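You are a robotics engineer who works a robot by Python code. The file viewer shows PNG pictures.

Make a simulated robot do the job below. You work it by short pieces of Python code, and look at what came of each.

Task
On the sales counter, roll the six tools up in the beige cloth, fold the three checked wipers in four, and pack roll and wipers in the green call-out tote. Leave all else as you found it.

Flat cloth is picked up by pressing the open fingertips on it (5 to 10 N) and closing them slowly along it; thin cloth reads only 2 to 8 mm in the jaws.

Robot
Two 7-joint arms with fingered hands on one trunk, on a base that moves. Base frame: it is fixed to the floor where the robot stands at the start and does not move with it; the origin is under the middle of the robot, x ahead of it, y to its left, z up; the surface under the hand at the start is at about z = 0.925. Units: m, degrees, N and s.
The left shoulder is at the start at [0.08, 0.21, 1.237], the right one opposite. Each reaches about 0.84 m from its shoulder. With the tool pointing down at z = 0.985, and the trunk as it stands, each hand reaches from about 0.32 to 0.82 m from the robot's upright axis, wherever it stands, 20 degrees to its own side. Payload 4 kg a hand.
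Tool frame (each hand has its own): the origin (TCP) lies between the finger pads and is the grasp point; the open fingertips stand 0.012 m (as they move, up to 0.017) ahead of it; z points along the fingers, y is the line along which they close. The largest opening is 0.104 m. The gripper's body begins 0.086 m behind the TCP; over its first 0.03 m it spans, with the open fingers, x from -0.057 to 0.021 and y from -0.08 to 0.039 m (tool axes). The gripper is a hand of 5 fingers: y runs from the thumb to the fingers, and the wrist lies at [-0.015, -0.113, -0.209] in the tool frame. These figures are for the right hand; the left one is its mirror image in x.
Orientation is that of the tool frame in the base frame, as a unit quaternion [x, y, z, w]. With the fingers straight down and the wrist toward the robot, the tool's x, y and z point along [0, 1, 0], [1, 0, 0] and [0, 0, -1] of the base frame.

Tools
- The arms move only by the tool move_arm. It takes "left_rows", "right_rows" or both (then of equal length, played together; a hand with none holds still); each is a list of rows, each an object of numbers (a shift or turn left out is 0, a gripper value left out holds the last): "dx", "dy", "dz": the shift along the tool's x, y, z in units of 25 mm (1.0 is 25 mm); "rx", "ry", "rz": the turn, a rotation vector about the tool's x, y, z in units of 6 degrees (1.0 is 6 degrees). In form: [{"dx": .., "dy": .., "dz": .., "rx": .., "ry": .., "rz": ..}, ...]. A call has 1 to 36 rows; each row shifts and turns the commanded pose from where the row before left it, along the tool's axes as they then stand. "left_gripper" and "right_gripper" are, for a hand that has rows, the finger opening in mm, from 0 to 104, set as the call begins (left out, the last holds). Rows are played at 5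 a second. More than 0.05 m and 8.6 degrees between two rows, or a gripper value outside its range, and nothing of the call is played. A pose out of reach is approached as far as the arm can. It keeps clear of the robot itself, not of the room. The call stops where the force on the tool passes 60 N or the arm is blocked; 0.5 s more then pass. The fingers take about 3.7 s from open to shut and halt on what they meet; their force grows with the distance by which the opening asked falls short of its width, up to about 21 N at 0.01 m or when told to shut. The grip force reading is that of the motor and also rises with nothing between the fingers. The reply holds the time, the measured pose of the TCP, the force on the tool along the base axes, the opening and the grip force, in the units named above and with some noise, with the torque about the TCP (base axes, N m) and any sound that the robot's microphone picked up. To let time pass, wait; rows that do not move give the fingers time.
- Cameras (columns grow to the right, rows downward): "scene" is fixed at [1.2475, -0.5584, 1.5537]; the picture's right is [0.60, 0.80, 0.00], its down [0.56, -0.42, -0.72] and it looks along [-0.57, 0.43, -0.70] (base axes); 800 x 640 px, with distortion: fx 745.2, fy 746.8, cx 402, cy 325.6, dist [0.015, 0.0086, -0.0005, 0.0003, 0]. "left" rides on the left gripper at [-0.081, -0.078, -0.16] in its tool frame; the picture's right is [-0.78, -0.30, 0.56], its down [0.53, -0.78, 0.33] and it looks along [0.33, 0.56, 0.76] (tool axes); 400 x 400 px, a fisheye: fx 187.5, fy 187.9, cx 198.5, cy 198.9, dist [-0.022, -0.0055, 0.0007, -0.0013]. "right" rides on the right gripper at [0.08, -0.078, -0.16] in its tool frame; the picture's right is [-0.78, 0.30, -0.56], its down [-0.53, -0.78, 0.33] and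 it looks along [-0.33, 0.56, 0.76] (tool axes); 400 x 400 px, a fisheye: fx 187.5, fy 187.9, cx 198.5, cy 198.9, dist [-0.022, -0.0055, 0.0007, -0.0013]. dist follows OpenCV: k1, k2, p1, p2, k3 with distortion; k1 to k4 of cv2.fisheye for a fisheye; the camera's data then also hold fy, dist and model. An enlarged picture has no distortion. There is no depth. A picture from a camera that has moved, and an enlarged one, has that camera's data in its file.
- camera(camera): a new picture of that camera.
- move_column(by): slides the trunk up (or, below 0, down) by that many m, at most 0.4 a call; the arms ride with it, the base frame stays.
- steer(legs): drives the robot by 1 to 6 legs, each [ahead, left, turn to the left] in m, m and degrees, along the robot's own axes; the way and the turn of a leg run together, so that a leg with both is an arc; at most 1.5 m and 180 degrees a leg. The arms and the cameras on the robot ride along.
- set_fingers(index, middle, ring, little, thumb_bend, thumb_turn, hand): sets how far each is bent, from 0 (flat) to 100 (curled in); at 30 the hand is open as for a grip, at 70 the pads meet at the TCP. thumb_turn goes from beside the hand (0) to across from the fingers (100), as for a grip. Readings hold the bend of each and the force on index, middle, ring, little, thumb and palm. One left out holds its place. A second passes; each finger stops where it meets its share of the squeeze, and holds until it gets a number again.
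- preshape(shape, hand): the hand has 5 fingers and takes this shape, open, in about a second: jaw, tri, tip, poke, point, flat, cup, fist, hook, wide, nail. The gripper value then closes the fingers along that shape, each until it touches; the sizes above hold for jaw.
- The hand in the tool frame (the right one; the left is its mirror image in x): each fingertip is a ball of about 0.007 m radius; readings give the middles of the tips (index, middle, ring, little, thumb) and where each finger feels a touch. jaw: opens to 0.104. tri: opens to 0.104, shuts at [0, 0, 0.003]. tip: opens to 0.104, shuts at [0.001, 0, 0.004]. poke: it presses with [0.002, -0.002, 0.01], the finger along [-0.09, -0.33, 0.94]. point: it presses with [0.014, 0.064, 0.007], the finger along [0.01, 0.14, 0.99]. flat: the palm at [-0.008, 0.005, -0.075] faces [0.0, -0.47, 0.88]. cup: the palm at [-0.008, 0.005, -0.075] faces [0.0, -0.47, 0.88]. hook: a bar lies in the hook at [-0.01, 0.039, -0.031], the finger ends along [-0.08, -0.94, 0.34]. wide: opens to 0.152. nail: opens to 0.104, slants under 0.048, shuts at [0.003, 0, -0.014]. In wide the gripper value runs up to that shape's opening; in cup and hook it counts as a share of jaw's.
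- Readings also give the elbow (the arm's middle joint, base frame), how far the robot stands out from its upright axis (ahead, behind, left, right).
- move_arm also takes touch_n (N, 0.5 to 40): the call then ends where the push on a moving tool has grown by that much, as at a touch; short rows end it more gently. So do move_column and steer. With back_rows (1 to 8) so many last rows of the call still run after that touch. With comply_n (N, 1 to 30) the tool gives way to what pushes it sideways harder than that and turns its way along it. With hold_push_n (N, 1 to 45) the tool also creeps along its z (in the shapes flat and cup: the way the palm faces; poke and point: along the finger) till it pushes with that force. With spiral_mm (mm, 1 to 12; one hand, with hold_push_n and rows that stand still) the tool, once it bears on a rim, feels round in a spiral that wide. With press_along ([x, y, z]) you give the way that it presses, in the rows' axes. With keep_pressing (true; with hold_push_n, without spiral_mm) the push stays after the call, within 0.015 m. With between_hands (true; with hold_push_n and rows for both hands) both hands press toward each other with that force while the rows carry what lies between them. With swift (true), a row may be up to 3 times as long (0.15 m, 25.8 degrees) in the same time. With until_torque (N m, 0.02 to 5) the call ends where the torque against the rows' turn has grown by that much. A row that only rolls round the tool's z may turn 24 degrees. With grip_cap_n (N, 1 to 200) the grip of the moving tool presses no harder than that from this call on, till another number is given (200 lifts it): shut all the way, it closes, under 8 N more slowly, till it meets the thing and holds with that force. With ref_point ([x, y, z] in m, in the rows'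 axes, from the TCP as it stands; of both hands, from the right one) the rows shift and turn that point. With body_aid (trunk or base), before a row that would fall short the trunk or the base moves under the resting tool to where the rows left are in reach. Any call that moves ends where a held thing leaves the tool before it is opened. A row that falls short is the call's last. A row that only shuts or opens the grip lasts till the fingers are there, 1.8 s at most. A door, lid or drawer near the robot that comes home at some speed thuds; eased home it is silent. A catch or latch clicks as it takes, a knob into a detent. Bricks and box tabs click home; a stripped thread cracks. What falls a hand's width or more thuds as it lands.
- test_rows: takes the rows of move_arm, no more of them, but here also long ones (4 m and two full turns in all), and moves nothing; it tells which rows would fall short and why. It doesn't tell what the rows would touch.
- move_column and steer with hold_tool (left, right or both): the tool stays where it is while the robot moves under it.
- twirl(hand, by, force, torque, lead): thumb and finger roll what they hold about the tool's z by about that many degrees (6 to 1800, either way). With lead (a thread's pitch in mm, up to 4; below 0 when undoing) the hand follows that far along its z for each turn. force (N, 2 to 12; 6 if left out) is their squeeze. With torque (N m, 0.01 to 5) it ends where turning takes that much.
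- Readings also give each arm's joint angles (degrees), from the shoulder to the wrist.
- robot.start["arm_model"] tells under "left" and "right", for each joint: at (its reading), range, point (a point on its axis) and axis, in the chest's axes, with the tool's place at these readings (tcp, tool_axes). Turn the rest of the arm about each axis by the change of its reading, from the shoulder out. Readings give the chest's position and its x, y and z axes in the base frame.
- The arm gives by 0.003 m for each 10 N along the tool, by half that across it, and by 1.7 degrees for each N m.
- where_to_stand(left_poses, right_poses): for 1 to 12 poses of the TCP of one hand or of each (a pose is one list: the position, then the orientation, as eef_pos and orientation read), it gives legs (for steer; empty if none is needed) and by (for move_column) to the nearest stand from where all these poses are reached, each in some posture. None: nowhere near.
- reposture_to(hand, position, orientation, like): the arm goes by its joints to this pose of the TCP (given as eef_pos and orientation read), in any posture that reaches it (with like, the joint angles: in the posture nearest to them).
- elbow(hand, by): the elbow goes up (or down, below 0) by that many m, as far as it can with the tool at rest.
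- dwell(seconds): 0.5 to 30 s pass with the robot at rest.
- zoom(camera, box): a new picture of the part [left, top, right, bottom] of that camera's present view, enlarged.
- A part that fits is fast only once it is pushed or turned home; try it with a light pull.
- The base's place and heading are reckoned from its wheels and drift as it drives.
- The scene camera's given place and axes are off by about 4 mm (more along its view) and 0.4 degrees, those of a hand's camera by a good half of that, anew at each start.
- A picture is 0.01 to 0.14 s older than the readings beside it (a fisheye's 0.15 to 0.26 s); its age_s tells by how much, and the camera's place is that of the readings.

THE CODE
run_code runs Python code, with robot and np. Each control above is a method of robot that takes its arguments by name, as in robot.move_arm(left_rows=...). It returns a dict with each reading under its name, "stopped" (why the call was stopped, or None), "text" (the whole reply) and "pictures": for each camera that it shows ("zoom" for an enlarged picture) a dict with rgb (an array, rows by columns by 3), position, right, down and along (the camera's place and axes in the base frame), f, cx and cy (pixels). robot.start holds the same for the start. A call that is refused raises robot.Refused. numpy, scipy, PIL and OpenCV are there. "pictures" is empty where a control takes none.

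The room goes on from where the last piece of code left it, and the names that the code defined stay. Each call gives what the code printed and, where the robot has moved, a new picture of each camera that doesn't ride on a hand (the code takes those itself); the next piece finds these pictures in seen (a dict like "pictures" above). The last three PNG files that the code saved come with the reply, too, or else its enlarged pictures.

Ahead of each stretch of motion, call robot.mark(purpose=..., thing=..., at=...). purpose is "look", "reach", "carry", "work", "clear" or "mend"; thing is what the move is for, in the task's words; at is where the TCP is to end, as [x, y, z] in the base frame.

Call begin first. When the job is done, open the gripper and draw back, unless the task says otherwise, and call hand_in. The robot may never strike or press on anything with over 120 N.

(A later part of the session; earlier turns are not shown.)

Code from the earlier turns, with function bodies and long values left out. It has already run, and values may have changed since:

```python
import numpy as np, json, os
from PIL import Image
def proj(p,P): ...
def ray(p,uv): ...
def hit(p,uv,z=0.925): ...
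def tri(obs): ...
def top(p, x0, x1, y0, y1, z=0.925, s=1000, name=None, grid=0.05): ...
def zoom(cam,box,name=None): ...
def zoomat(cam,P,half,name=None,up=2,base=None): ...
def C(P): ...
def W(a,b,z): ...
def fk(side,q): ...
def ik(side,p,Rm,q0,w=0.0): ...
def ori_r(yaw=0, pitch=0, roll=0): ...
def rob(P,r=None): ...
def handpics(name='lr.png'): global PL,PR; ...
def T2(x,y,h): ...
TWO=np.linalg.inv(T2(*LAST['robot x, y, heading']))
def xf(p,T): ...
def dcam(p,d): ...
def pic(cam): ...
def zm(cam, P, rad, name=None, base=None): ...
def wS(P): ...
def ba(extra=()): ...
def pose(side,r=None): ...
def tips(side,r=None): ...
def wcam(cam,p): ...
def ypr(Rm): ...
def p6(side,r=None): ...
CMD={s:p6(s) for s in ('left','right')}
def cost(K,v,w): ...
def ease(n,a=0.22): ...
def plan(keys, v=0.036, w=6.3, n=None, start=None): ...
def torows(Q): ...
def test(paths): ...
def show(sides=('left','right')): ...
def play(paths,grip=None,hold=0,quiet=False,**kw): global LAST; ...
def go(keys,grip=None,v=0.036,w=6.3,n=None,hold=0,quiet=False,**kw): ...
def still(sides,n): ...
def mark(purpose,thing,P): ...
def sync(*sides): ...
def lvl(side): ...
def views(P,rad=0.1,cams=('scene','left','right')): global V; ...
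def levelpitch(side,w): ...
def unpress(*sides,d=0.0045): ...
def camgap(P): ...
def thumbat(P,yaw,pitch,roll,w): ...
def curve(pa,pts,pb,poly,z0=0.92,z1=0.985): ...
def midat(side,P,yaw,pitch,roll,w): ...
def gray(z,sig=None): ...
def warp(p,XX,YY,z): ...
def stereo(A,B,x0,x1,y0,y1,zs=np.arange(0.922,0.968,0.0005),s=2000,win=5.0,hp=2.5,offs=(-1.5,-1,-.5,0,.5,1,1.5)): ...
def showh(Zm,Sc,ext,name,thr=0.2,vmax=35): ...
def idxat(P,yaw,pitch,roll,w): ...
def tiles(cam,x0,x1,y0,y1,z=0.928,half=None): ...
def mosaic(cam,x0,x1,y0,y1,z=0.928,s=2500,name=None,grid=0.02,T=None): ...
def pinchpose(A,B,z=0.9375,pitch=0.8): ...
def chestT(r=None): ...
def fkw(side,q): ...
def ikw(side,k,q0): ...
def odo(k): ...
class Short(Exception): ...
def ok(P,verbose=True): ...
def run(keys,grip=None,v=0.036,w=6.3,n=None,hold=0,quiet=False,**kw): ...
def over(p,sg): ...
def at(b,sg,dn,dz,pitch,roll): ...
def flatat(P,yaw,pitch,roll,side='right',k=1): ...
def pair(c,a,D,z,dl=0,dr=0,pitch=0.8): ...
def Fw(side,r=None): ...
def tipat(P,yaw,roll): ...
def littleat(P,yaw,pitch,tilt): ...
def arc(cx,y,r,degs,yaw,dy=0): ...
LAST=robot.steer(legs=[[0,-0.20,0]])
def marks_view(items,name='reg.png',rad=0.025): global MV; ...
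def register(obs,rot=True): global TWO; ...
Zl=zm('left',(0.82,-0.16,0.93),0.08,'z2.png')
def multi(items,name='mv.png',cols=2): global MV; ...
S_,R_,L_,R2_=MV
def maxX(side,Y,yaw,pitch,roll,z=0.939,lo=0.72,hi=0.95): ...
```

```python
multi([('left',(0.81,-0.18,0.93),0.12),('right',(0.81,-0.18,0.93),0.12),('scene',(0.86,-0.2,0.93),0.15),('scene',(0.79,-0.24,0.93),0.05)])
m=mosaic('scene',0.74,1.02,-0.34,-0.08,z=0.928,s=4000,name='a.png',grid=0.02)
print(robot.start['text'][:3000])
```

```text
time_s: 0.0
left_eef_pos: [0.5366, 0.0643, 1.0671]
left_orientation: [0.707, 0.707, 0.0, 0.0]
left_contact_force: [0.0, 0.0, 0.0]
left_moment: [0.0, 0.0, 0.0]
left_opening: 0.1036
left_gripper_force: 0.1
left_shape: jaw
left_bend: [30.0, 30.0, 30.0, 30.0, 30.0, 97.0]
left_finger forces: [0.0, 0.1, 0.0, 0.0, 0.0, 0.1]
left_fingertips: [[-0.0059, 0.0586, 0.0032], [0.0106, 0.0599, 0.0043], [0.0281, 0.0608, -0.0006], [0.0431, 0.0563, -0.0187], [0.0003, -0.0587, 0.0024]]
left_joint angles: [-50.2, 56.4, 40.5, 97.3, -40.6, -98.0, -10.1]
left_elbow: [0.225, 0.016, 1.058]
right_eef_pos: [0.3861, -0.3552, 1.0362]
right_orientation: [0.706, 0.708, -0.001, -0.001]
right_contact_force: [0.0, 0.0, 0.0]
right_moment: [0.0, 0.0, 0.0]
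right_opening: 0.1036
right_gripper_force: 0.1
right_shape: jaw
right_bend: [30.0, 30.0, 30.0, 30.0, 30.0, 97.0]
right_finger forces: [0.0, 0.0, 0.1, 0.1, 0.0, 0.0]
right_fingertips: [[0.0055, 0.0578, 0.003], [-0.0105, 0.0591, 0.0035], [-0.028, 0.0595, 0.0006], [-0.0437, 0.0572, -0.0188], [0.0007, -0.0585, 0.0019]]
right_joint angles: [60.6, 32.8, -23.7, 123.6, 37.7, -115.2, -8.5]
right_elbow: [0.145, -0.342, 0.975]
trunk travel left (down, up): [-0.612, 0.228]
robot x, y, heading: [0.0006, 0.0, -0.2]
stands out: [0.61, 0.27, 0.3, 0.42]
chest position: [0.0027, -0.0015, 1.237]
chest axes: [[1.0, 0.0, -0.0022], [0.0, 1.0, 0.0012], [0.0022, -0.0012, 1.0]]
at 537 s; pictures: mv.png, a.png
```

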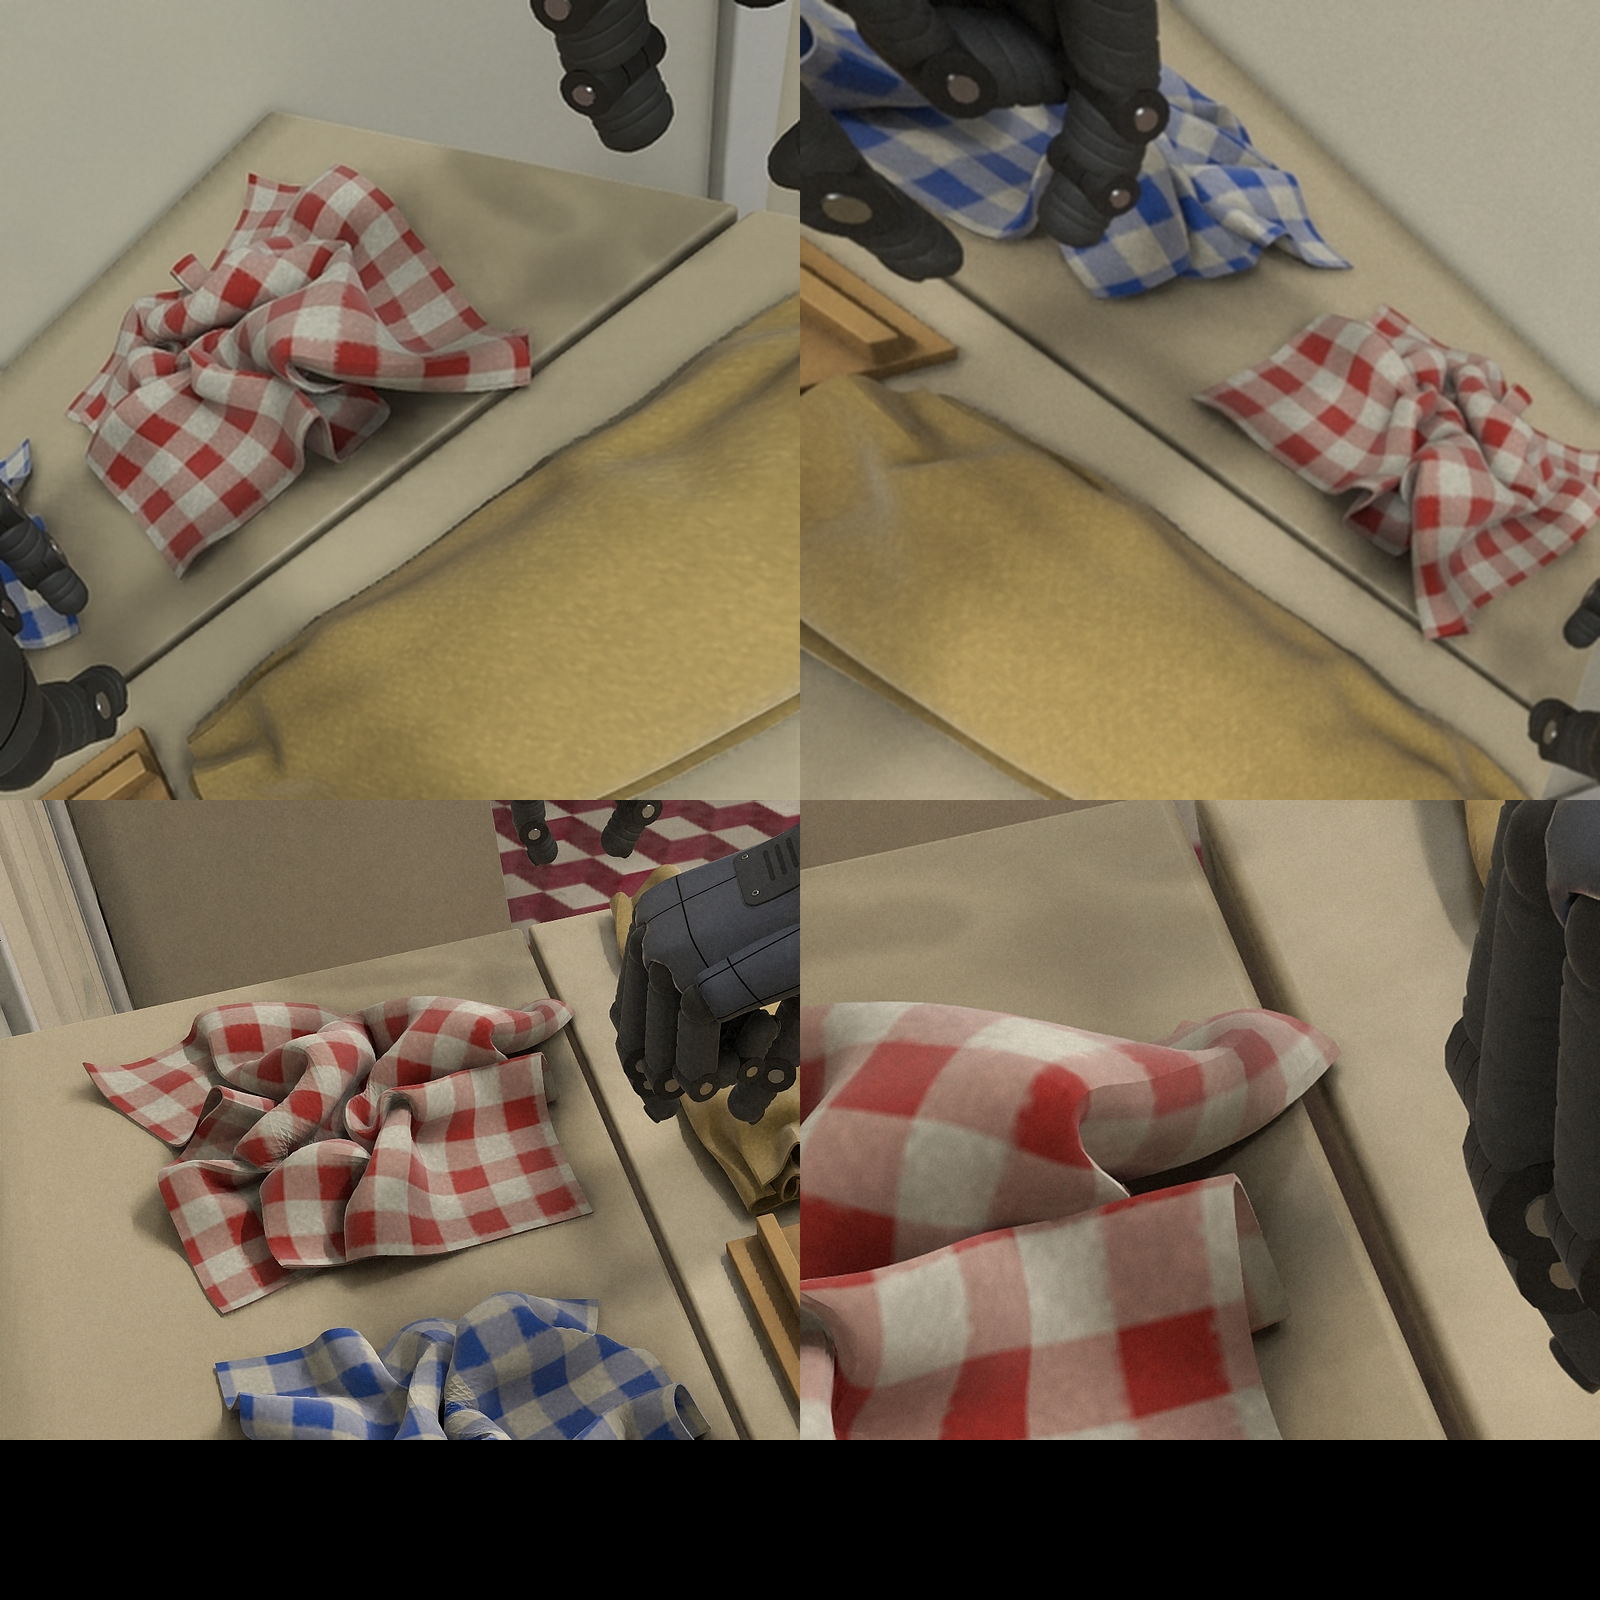

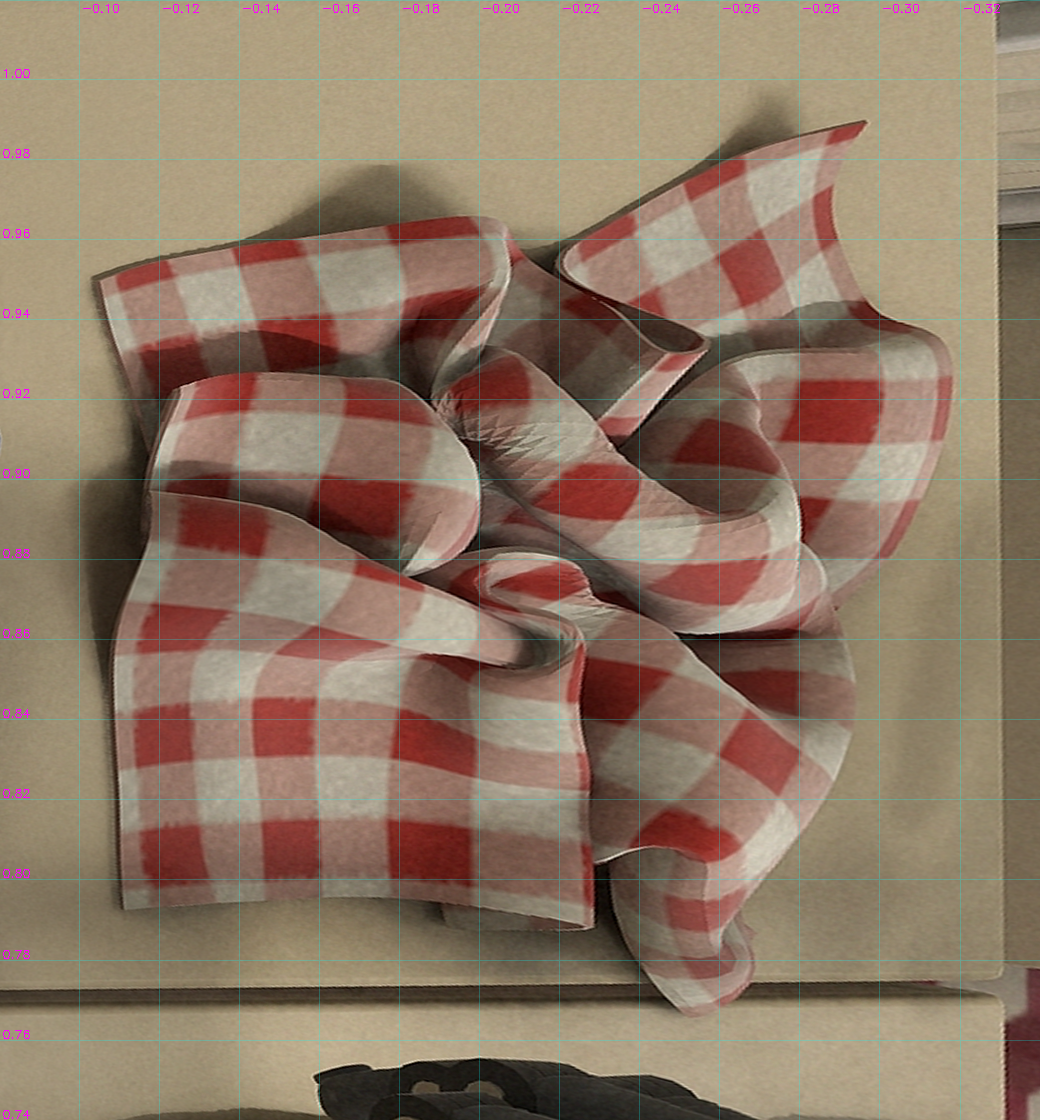

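```python
print(np.round(np.array(LAST['left_fingertips']),4)); print(np.round(np.array(LAST['right_fingertips']),4))
for s,Y,sg in (('left',-0.115,-1),('right',-0.27,1)):
    print(s,[(yaw,p_,maxX(s,Y,sg*yaw,p_,0,0.937)) for yaw in (15,25,35,45) for p_ in (0.8,15,22)])
multi([('left',(0.78,-0.255,0.93),0.035),('right',(0.78,-0.255,0.93),0.035),('left',(0.80,-0.12,0.93),0.035),('right',(0.80,-0.12,0.93),0.035)])
```

```text
[[ 0.0005  0.0171  0.0039]
 [ 0.0092 -0.0052 -0.0463]
 [ 0.0246 -0.0072 -0.056 ]
 [ 0.0368 -0.0086 -0.0627]
 [ 0.0005 -0.0178  0.0027]]
[[-0.0003  0.0194  0.0054]
 [-0.0091 -0.003  -0.048 ]
 [-0.0254 -0.0074 -0.0557]
 [-0.0355 -0.0072 -0.0629]
 [-0.0005 -0.018   0.0022]]
left [(15, 0.8, 0.777), (15, 15, 0.817), (15, 22, 0.835), (25, 0.8, 0.77), (25, 15, 0.81), (25, 22, 0.821), (35, 0.8, 0.763), (35, 15, 0.795), (35, 22, 0.806), (45, 0.8, 0.749), (45, 15, 0.774), (45, 22, 0.785)]
right [(15, 0.8, 0.774), (15, 15, 0.813), (15, 22, 0.828), (25, 0.8, 0.767), (25, 15, 0.806), (25, 22, 0.821), (35, 0.8, 0.76), (35, 15, 0.792), (35, 22, 0.803), (45, 0.8, 0.745), (45, 15, 0.774), (45, 22, 0.785)]
at 537 s; pictures: scene, mv.png
```

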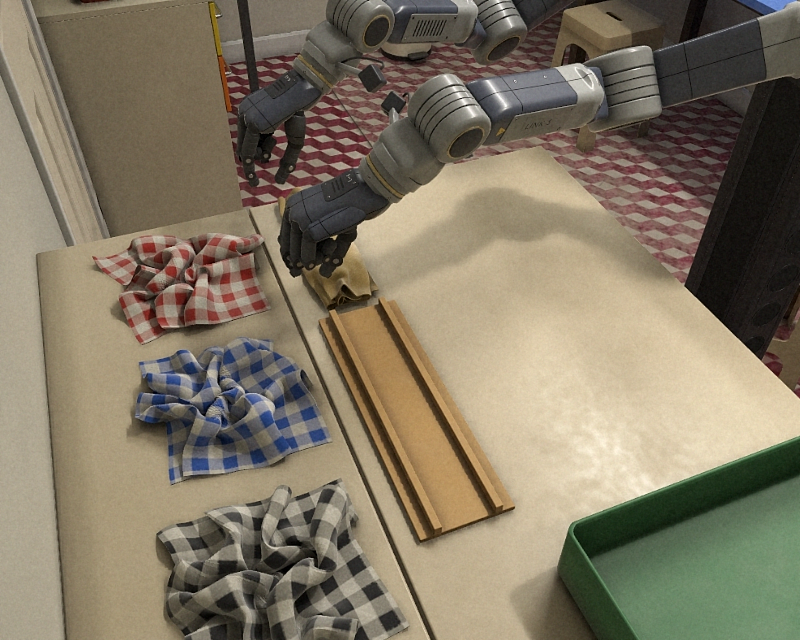

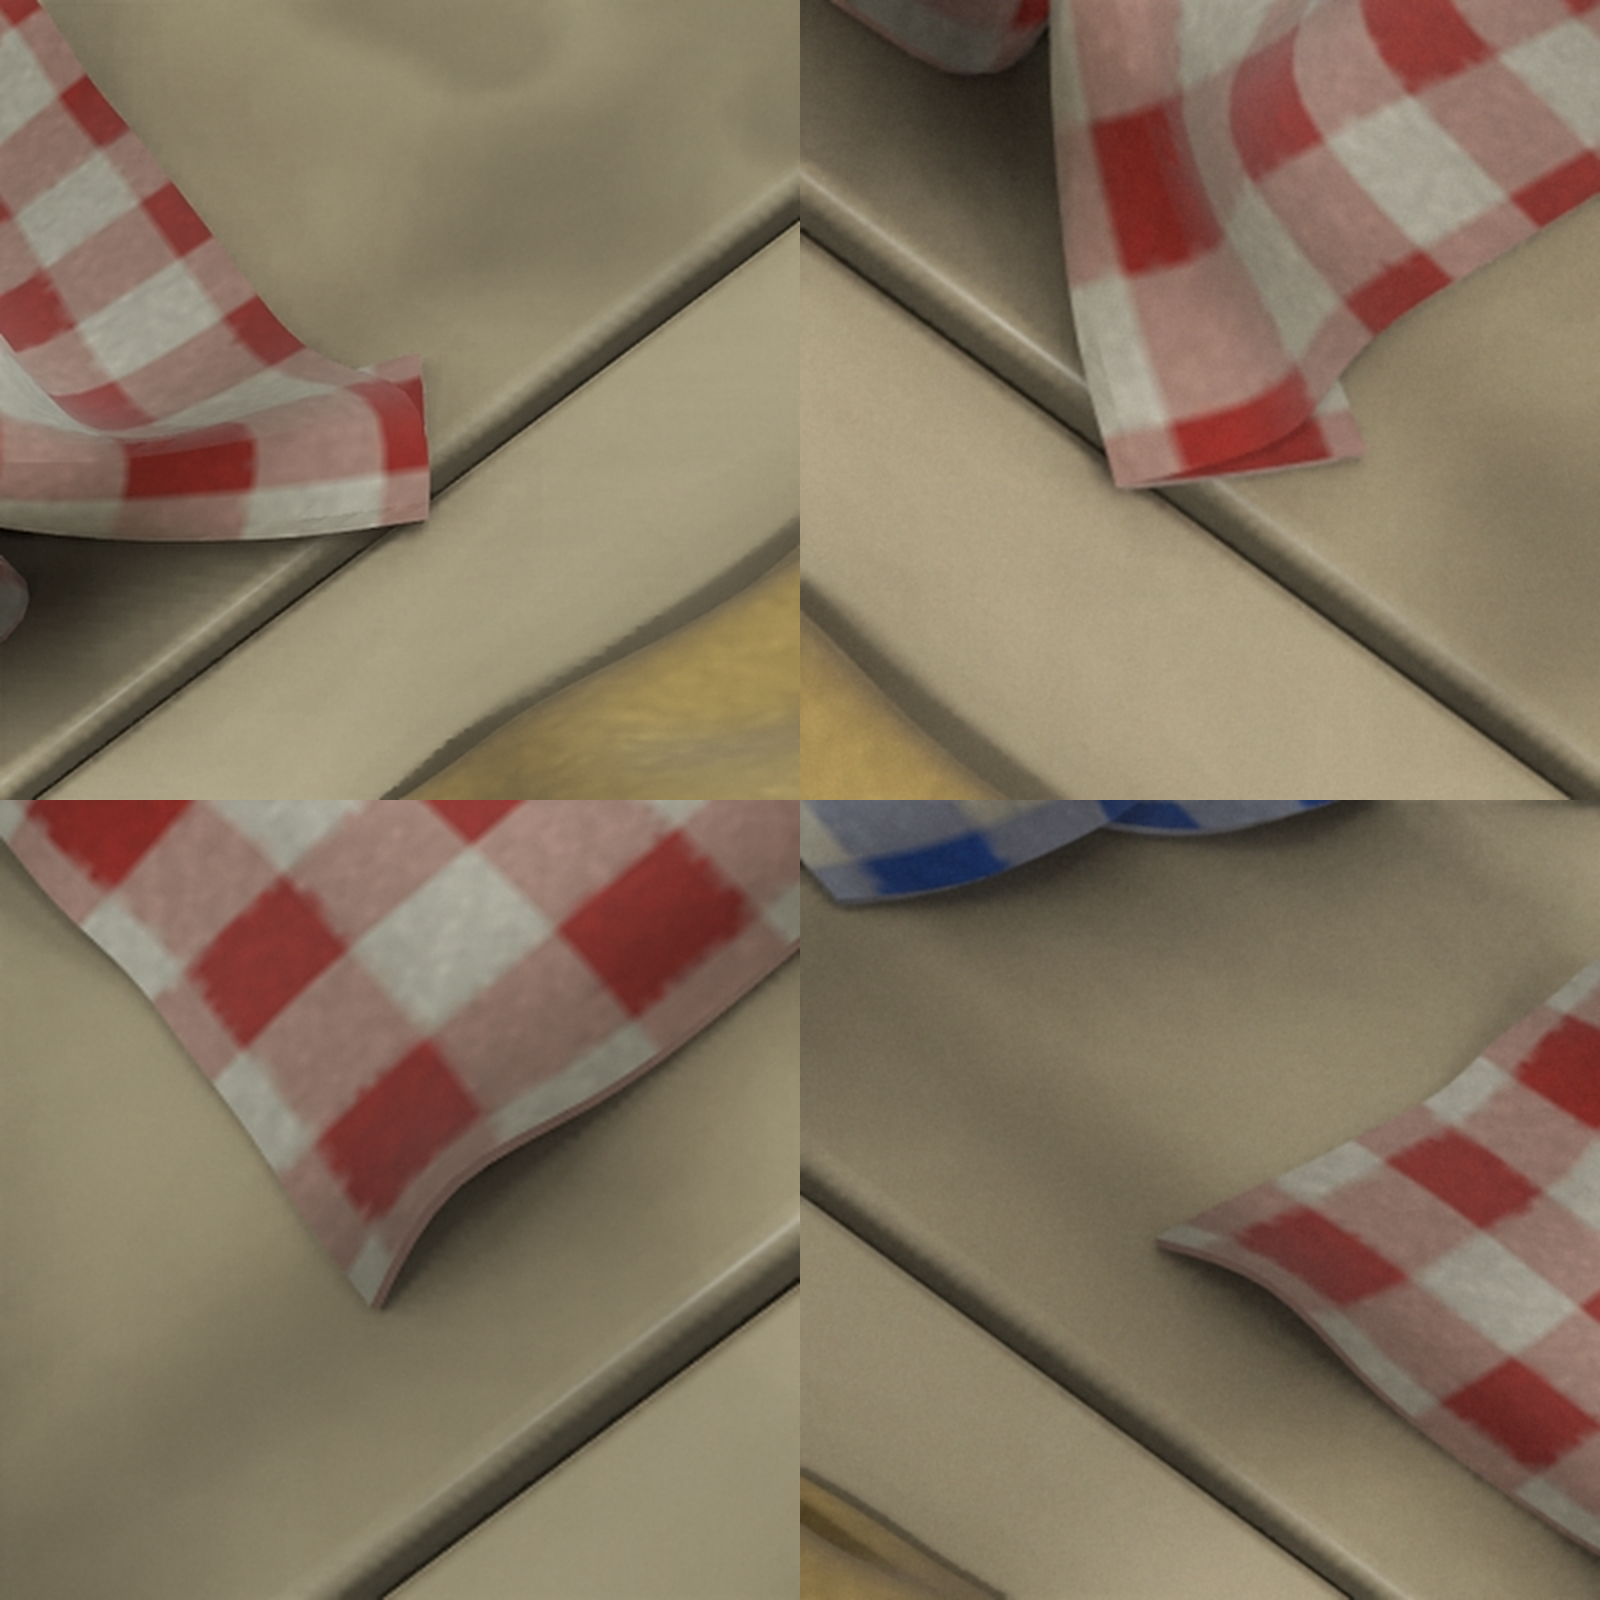

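```python
TL=np.array([0.8016,-0.1235]); TR=np.array([0.777,-0.2545])
kL=thumbat([*TL,0.993],-20,22,0,30); kR=thumbat([*TR,0.993],22,22,0,30)
P=plan({'left':[kL],'right':[kR]}); print(camgap(P),kL,kR,ok(P))
mark('reach','red checked wiper',kL-[0,0,0.045,0,0,0])
r=run({'left':[kL],'right':[kR]},grip={'left':30,'right':30})
print(r['chest position'] if 'chest position' in r else [l for l in r['text'].split('\n') if 'chest' in l])
LAST=robot.move_column(by=-0.045); sync('left','right'); show()
print([l for l in LAST['text'].split('\n') if 'chest' in l or 'trunk' in l])
print(tips('left')[[0,4]],tips('right')[[0,4]])
multi([('left',(0.80,-0.125,0.93),0.045),('right',(0.78,-0.255,0.93),0.045),('scene',(0.80,-0.19,0.93),0.09),('left',(0.78,-0.255,0.93),0.045)])
```

```text
[0.076 0.071 0.067 0.066 0.067] [  0.8198  -0.1301   1.0038 -20.      22.       0.    ] [ 0.7949 -0.2473  1.0038 22.     22.      0.    ] True
left [  0.8199  -0.1288   1.0041 -19.8223  22.0222  -0.0514] err mm [0.1 1.3 0.3] F [-0.9, 1.4, 0.6] open 0.0304 grip 0.0 ff [0.0, 0.0, 0.1, 0.1, 0.0, 0.0] elbow [ 0.35  -0.09   1.149] q [-16.7, 75.3, 57.6, 25.2, -19.9, -37.9, -41.5]
right [ 0.795  -0.2461  1.0041 21.9494 22.0499 -0.1344] err mm [0.  1.2 0.3] F [-1.1, -0.6, -0.9] open 0.0257 grip 0.1 ff [0.0, 0.1, 0.0, 0.1, 0.0, 0.0] elbow [ 0.348 -0.431  1.105] q [1.7, 67.2, -35.6, 35.7, 37.7, -38.1, -6.0]
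  | left joints allow a turn about the tool's z of: [20.0, -50.0]
  | right joints allow a turn about the tool's z of: [70.0, -30.0]
[0.7543, 0.5177, 1.2356]
left [  0.8196  -0.1289   0.9606 -19.8223  22.0222  -0.0514] err mm [0. 0. 0.] F [0.1, 1.4, 1.0] open 0.0304 grip 0.0 ff [0.1, 0.0, 0.0, 0.0, 0.0, 0.1] elbow [ 0.35  -0.091  1.108] q [-16.9, 75.7, 59.5, 25.1, -21.4, -37.8, -42.1]
right [ 0.7948 -0.2468  0.9596 21.9494 22.0499 -0.1344] err mm [0. 0. 0.] F [-0.2, -1.0, 0.6] open 0.0257 grip 0.1 ff [0.1, 0.0, 0.0, 0.1, 0.1, 0.1] elbow [ 0.349 -0.433  1.061] q [2.1, 67.4, -37.0, 35.7, 38.7, -37.7, -5.6]
['trunk travel left (down, up): [-0.566, 0.274]', 'chest position: [0.7545, 0.5181, 1.1912]', 'chest axes: [[-0.2656, -0.9641, -0.0037], [0.9641, -0.2656, 0.0002], [-0.0012, -0.0035, 1.0]]']
[[ 0.8397 -0.1371  0.9646]
 [ 0.8006 -0.1219  0.949 ]] [[ 0.8147 -0.2394  0.9629]
 [ 0.7756 -0.2545  0.9481]]
at 541 s; pictures: scene, mv.png
```

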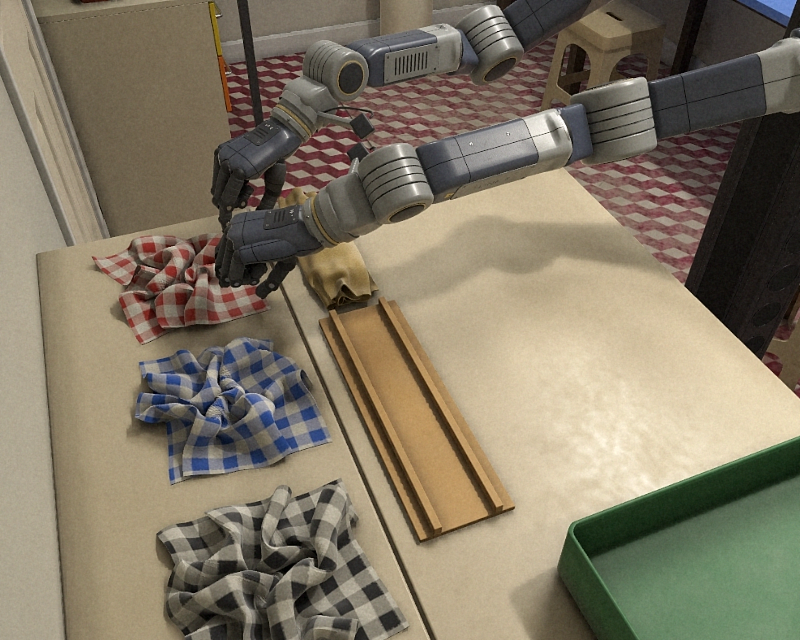

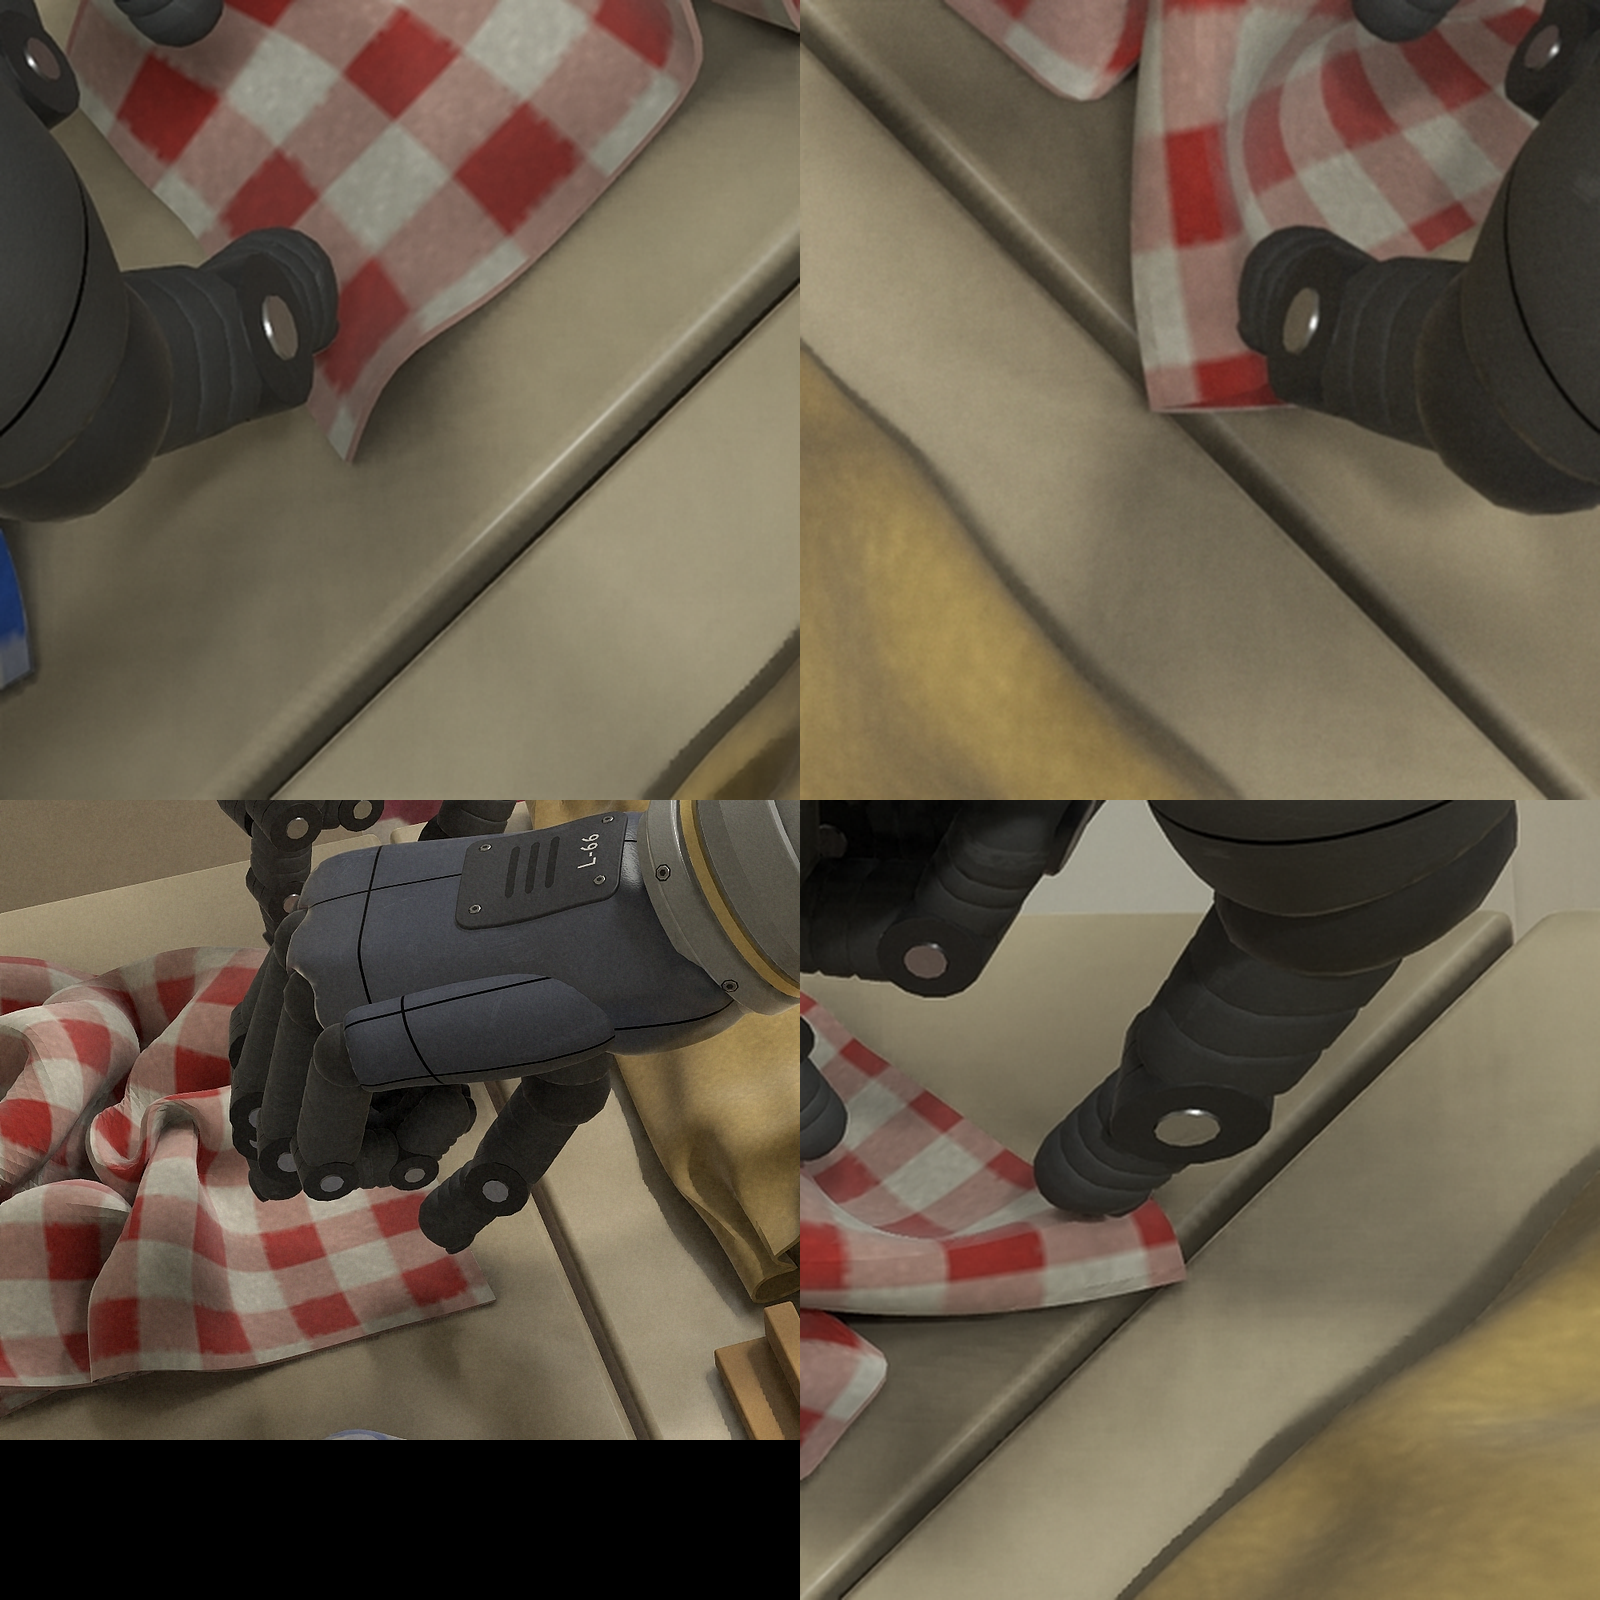

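```python
print(hit(MV[0],(350,461),0.927), hit(MV[1],(350,411),0.927), tri([(MV[1],(350,411)),(MV[3],(384,481))]), tri([(MV[0],(350,461)),(MV[2],(495,500))]))
# roll's far side
print([hit(MV[1],uv,0.935) for uv in ((100,445),(290,660),(430,790))])
for s,Y,sg in (('left',-0.11,-1),('right',-0.275,1)):
    print(s,[(yaw,p_,maxX(s,Y,sg*yaw,p_,0,0.935)) for yaw in (15,25,35) for p_ in (0.8,)])
```

```text
[ 0.7918 -0.1136  0.927 ] [ 0.7666 -0.2525  0.927 ] (array([ 0.7641, -0.2518,  0.9298]), [9.751283404031526e-05, 9.75128340405907e-05]) (array([ 0.7926, -0.1132,  0.9257]), [0.00017122648129693085, 0.0001712264812967027])
[array([ 0.735 , -0.2319,  0.935 ]), array([ 0.7334, -0.2609,  0.935 ]), array([ 0.7344, -0.2807,  0.935 ])]
left [(15, 0.8, 0.785), (25, 0.8, 0.777), (35, 0.8, 0.767)]
right [(15, 0.8, 0.781), (25, 0.8, 0.774), (35, 0.8, 0.763)]
at 541 s; pictures: scene
```

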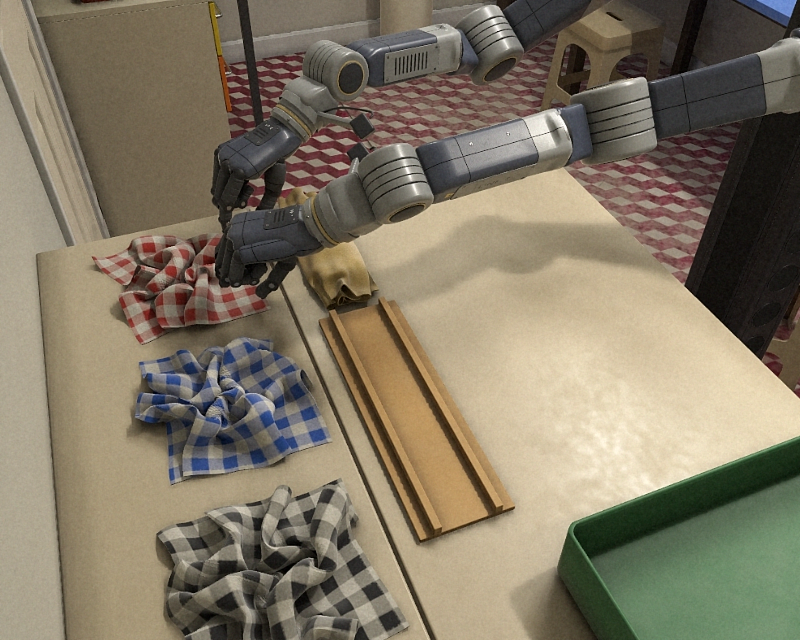

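```python
mark('reach','red checked wiper',thumbat([0.8015,-0.1235,0.9348],-20,22,0,30))
run({'left':[thumbat([0.8015,-0.1235,0.9348],-20,22,0,30)],'right':[thumbat([0.7775,-0.2535,0.9348],22,22,0,30)]},grip={'left':30,'right':30},n=4,quiet=True)
print(tips('left')[[0,4]],tips('right')[[0,4]],Fw('left'),Fw('right'))
def thumbpath(A,B,n,w,z=0.9348,pre=2):
    # A,B = (x,y,yaw,pitch)
    s=np.r_[np.zeros(pre),ease(n)]
    return np.array([thumbat([a[0],a[1],z],a[2],a[3],0,w) for a in (np.array(A)+t*(np.array(B)-np.array(A)) for t in s)])
P={'left':thumbpath((0.8015,-0.1235,-20,22),(0.752,-0.108,-24,7),9,30),'right':thumbpath((0.7775,-0.2535,22,22),(0.7515,-0.274,22,7),9,30)}
print(camgap(P).min())
assert ok(P)
mark('work','red checked wiper',P['left'][-1])
play(P,hold_push_n=4)
print(tips('left')[[0,4]],tips('right')[[0,4]])
multi([('left',(0.77,-0.12,0.93),0.05),('right',(0.77,-0.265,0.93),0.05),('scene',(0.80,-0.19,0.93),0.10),('left',(0.78,-0.25,0.93),0.055)])
```

```text
[[ 0.8395 -0.1378  0.9498]
 [ 0.8005 -0.1226  0.9357]] [[ 0.8152 -0.238   0.95  ]
 [ 0.7773 -0.2527  0.9363]] [-2.2 -2.4  4. ] [ 0.7 -0.6  2.9]
0.066
left [  0.772   -0.1163   0.9411 -24.2329   7.3606   0.2054] err mm [0.4 0.4 0.8] F [-0.8, -0.9, 8.0] open 0.0312 grip 0.1 ff [0.0, 0.0, 0.1, 0.1, 0.4, 0.1] elbow [ 0.351 -0.09   1.11 ] q [-16.7, 76.4, 55.2, 27.5, -28.2, -54.7, -37.2]
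right [ 0.772  -0.2634  0.9416 22.0355  6.7903  0.1732] err mm [0.6 2.5 1.3] F [-0.6, -2.0, 5.0] open 0.0288 grip 0.1 ff [0.0, 0.0, 0.1, 0.0, 0.1, 0.0] elbow [ 0.364 -0.419  1.096] q [-0.8, 74.6, -36.7, 25.0, 41.4, -51.3, -8.6]
  | left_touch: [-, -, -, -, [-0.0029, -0.0259, 0.0116]]
  | left joints allow a turn about the tool's z of: [20.0, -60.0]
  | right joints allow a turn about the tool's z of: [50.0, -20.0]
[[ 0.7917 -0.1262  0.9395]
 [ 0.7505 -0.1065  0.9354]] [[ 0.7921 -0.2558  0.9392]
 [ 0.7493 -0.274   0.9366]]
at 545 s; pictures: scene, mv.png
```

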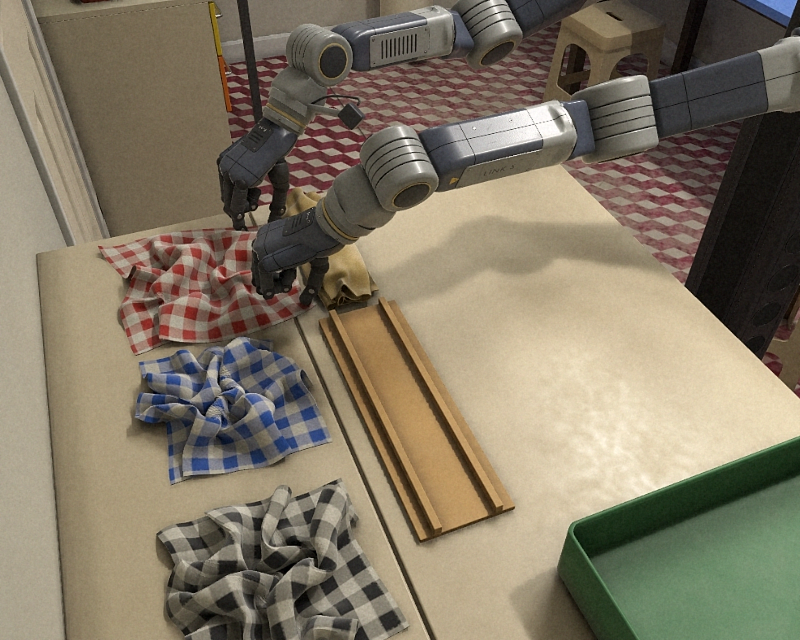

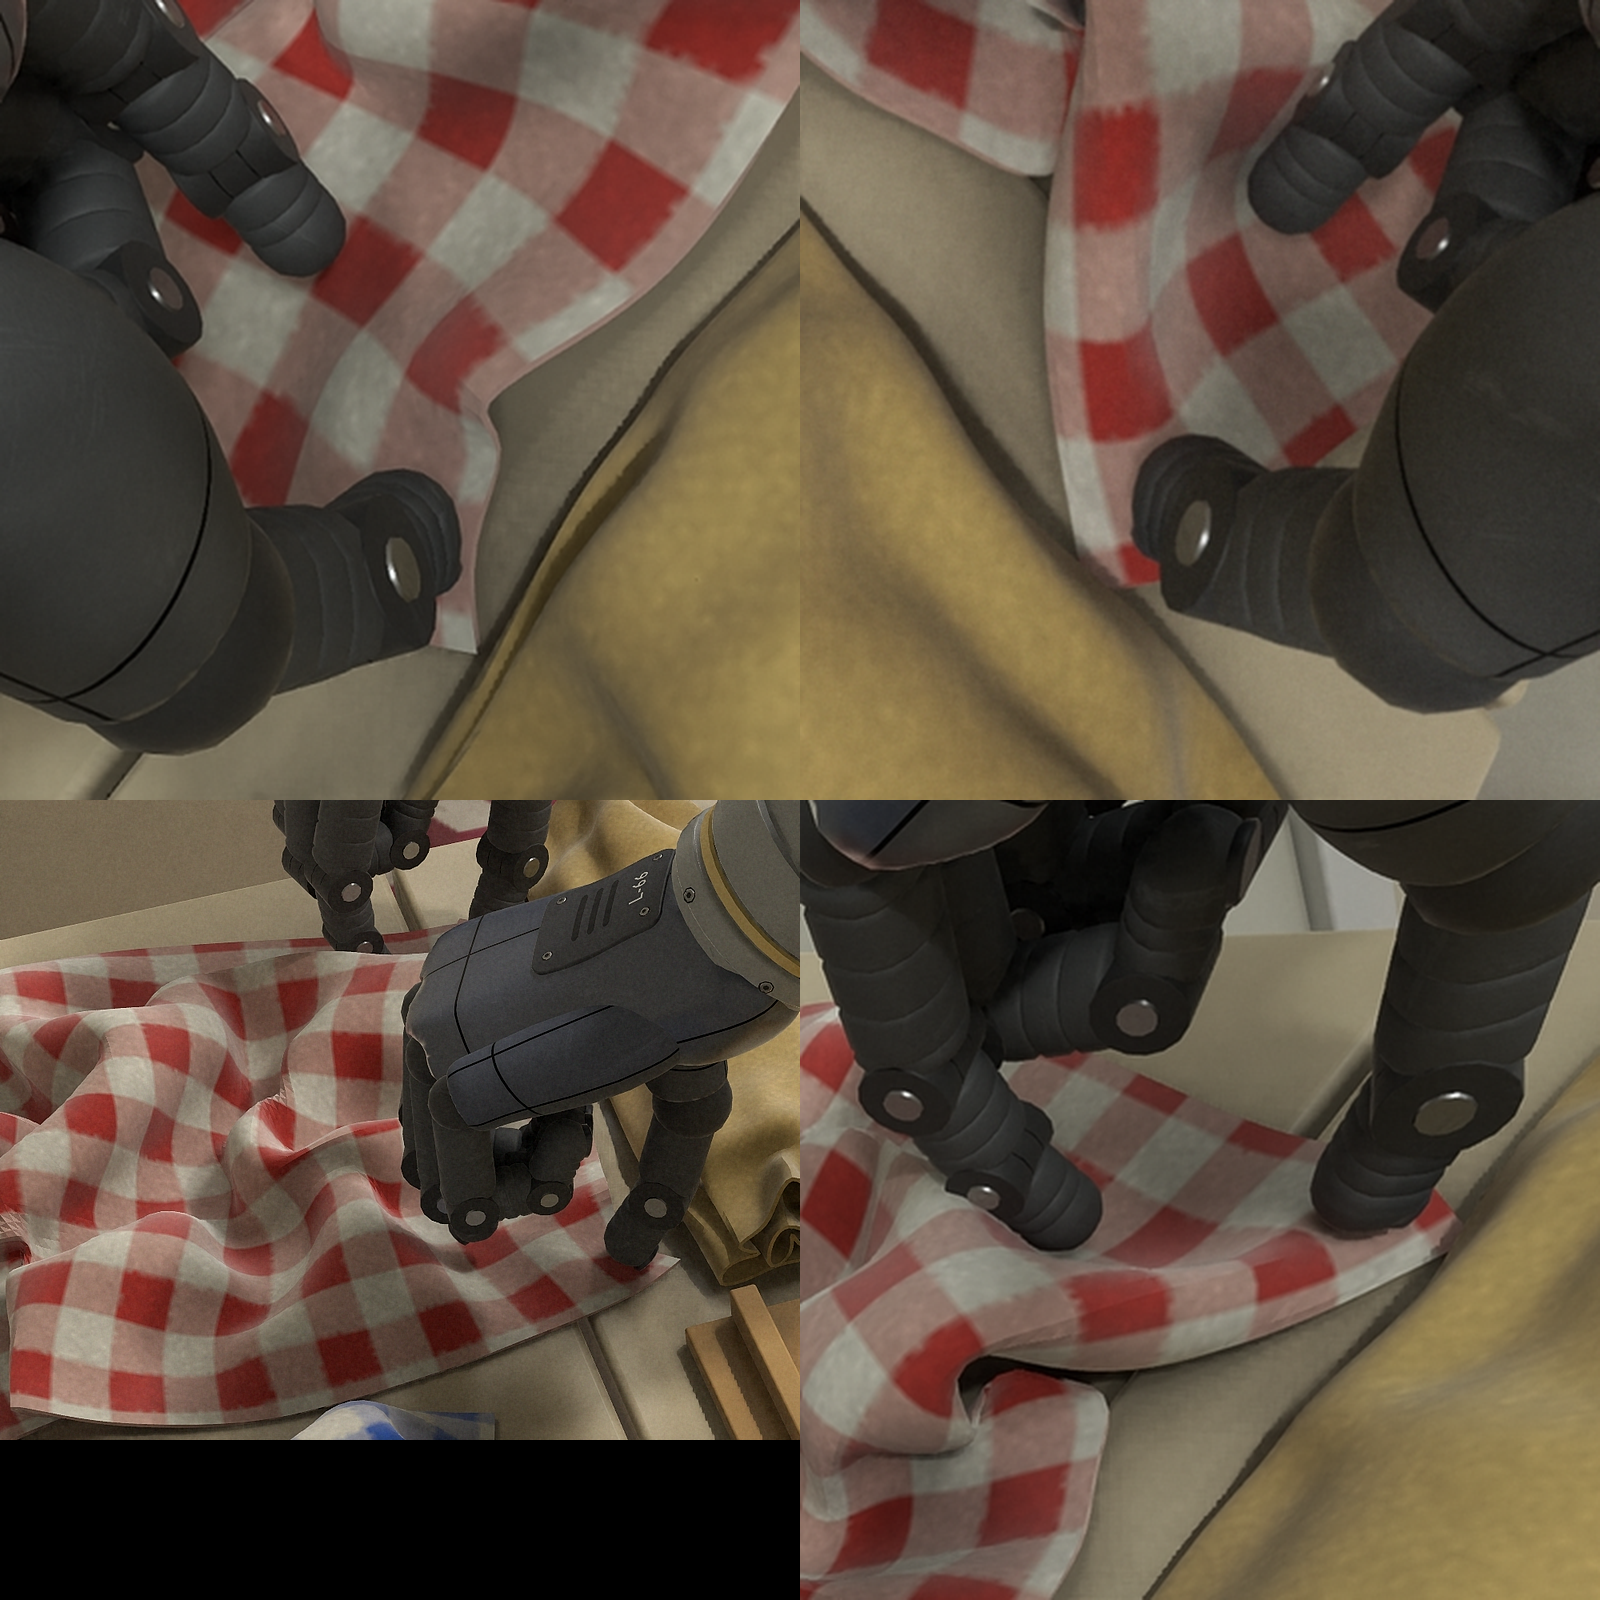

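```python
kL=np.r_[CMD['left'][:2],0.9362,-24,0.8,0]; kR=np.r_[CMD['right'][:2],0.9362,22,0.8,0]
mark('reach','red checked wiper',kL)
run({'left':[kL],'right':[kR]},n=3,hold=1)
print(tips('left')[[0,4]],tips('right')[[0,4]])
```

```text
left [  0.773   -0.1162   0.9381 -24.1443   1.01     0.24  ] err mm [1.4 0.6 1.9] F [-1.9, -0.3, 6.9] open 0.0317 grip 0.0 ff [0.0, 0.1, 0.1, 0.0, 0.0, 0.0] elbow [ 0.368 -0.056  1.141] q [-9.6, 82.8, 51.0, 9.1, -34.4, -53.5, -27.0]
right [ 0.7721 -0.2636  0.9386 22.1463  0.5789  0.08  ] err mm [0.6 2.3 2.4] F [-0.1, 1.4, 6.1] open 0.0268 grip 0.1 ff [0.1, 0.0, 0.0, 0.1, 0.0, 0.0] elbow [ 0.374 -0.384  1.143] q [-7.4, 84.0, -34.9, 4.7, 44.2, -51.1, -15.7]
  | left joints allow a turn about the tool's z of: [0.0, -40.0]
  | right joints allow a turn about the tool's z of: [30.0, 0.0]
[[ 0.7924 -0.1258  0.9341]
 [ 0.751  -0.1062  0.9351]] [[ 0.7918 -0.2561  0.9339]
 [ 0.7502 -0.2734  0.9361]]
at 546 s; pictures: scene
```

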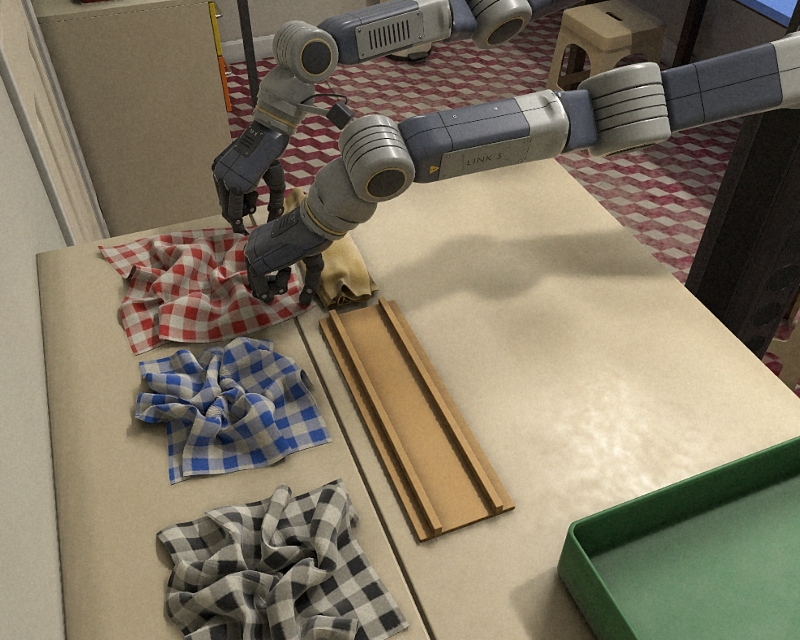

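```python
def pinch(sides,shift=None,push=7,cap=10,n=7,hold=3,**kw):
    P={}
    for s in sides:
        a=CMD[s].copy(); b=a.copy()
        if shift and s in shift: b[:2]+=shift[s]
        P[s]=np.array([a+(b-a)*t for t in np.linspace(0,1,n+1)])
    r=play(P,grip={s:0 for s in sides},hold=hold,hold_push_n=push,grip_cap_n=cap,**kw)
    return r
mark('work','red checked wiper',CMD['left'])
pinch(['left','right'],{'left':np.array([-0.004,0.002]),'right':np.array([-0.004,-0.002])})
multi([('left',(0.77,-0.12,0.93),0.05),('right',(0.77,-0.265,0.93),0.05),('right',(0.77,-0.12,0.935),0.05),('left',(0.77,-0.265,0.935),0.05)])
```

```text
left [  0.7687  -0.1154   0.9381 -23.9952   1.2331  -0.0467] err mm [ 1.1 -0.6  1.9] F [-2.5, -0.3, 7.5] open 0.0 grip 10.5 ff [0.1, 0.1, 0.0, 0.1, 0.0, 0.1] elbow [ 0.364 -0.067  1.132] q [-11.8, 81.0, 51.6, 14.7, -33.3, -55.6, -29.1]
right [ 0.7696 -0.2654  0.9385 22.1471  0.9152 -0.055 ] err mm [2.1 2.5 2.3] F [0.0, -1.3, 7.6] open 0.0 grip 10.1 ff [0.0, 0.1, 0.0, 0.0, 0.0, 0.0] elbow [ 0.372 -0.394  1.131] q [-5.6, 81.6, -35.5, 10.3, 43.3, -52.7, -13.6]
  | left joints allow a turn about the tool's z of: [0.0, -50.0]
  | right joints allow a turn about the tool's z of: [40.0, 0.0]
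at 550 s; pictures: scene, mv.png
```

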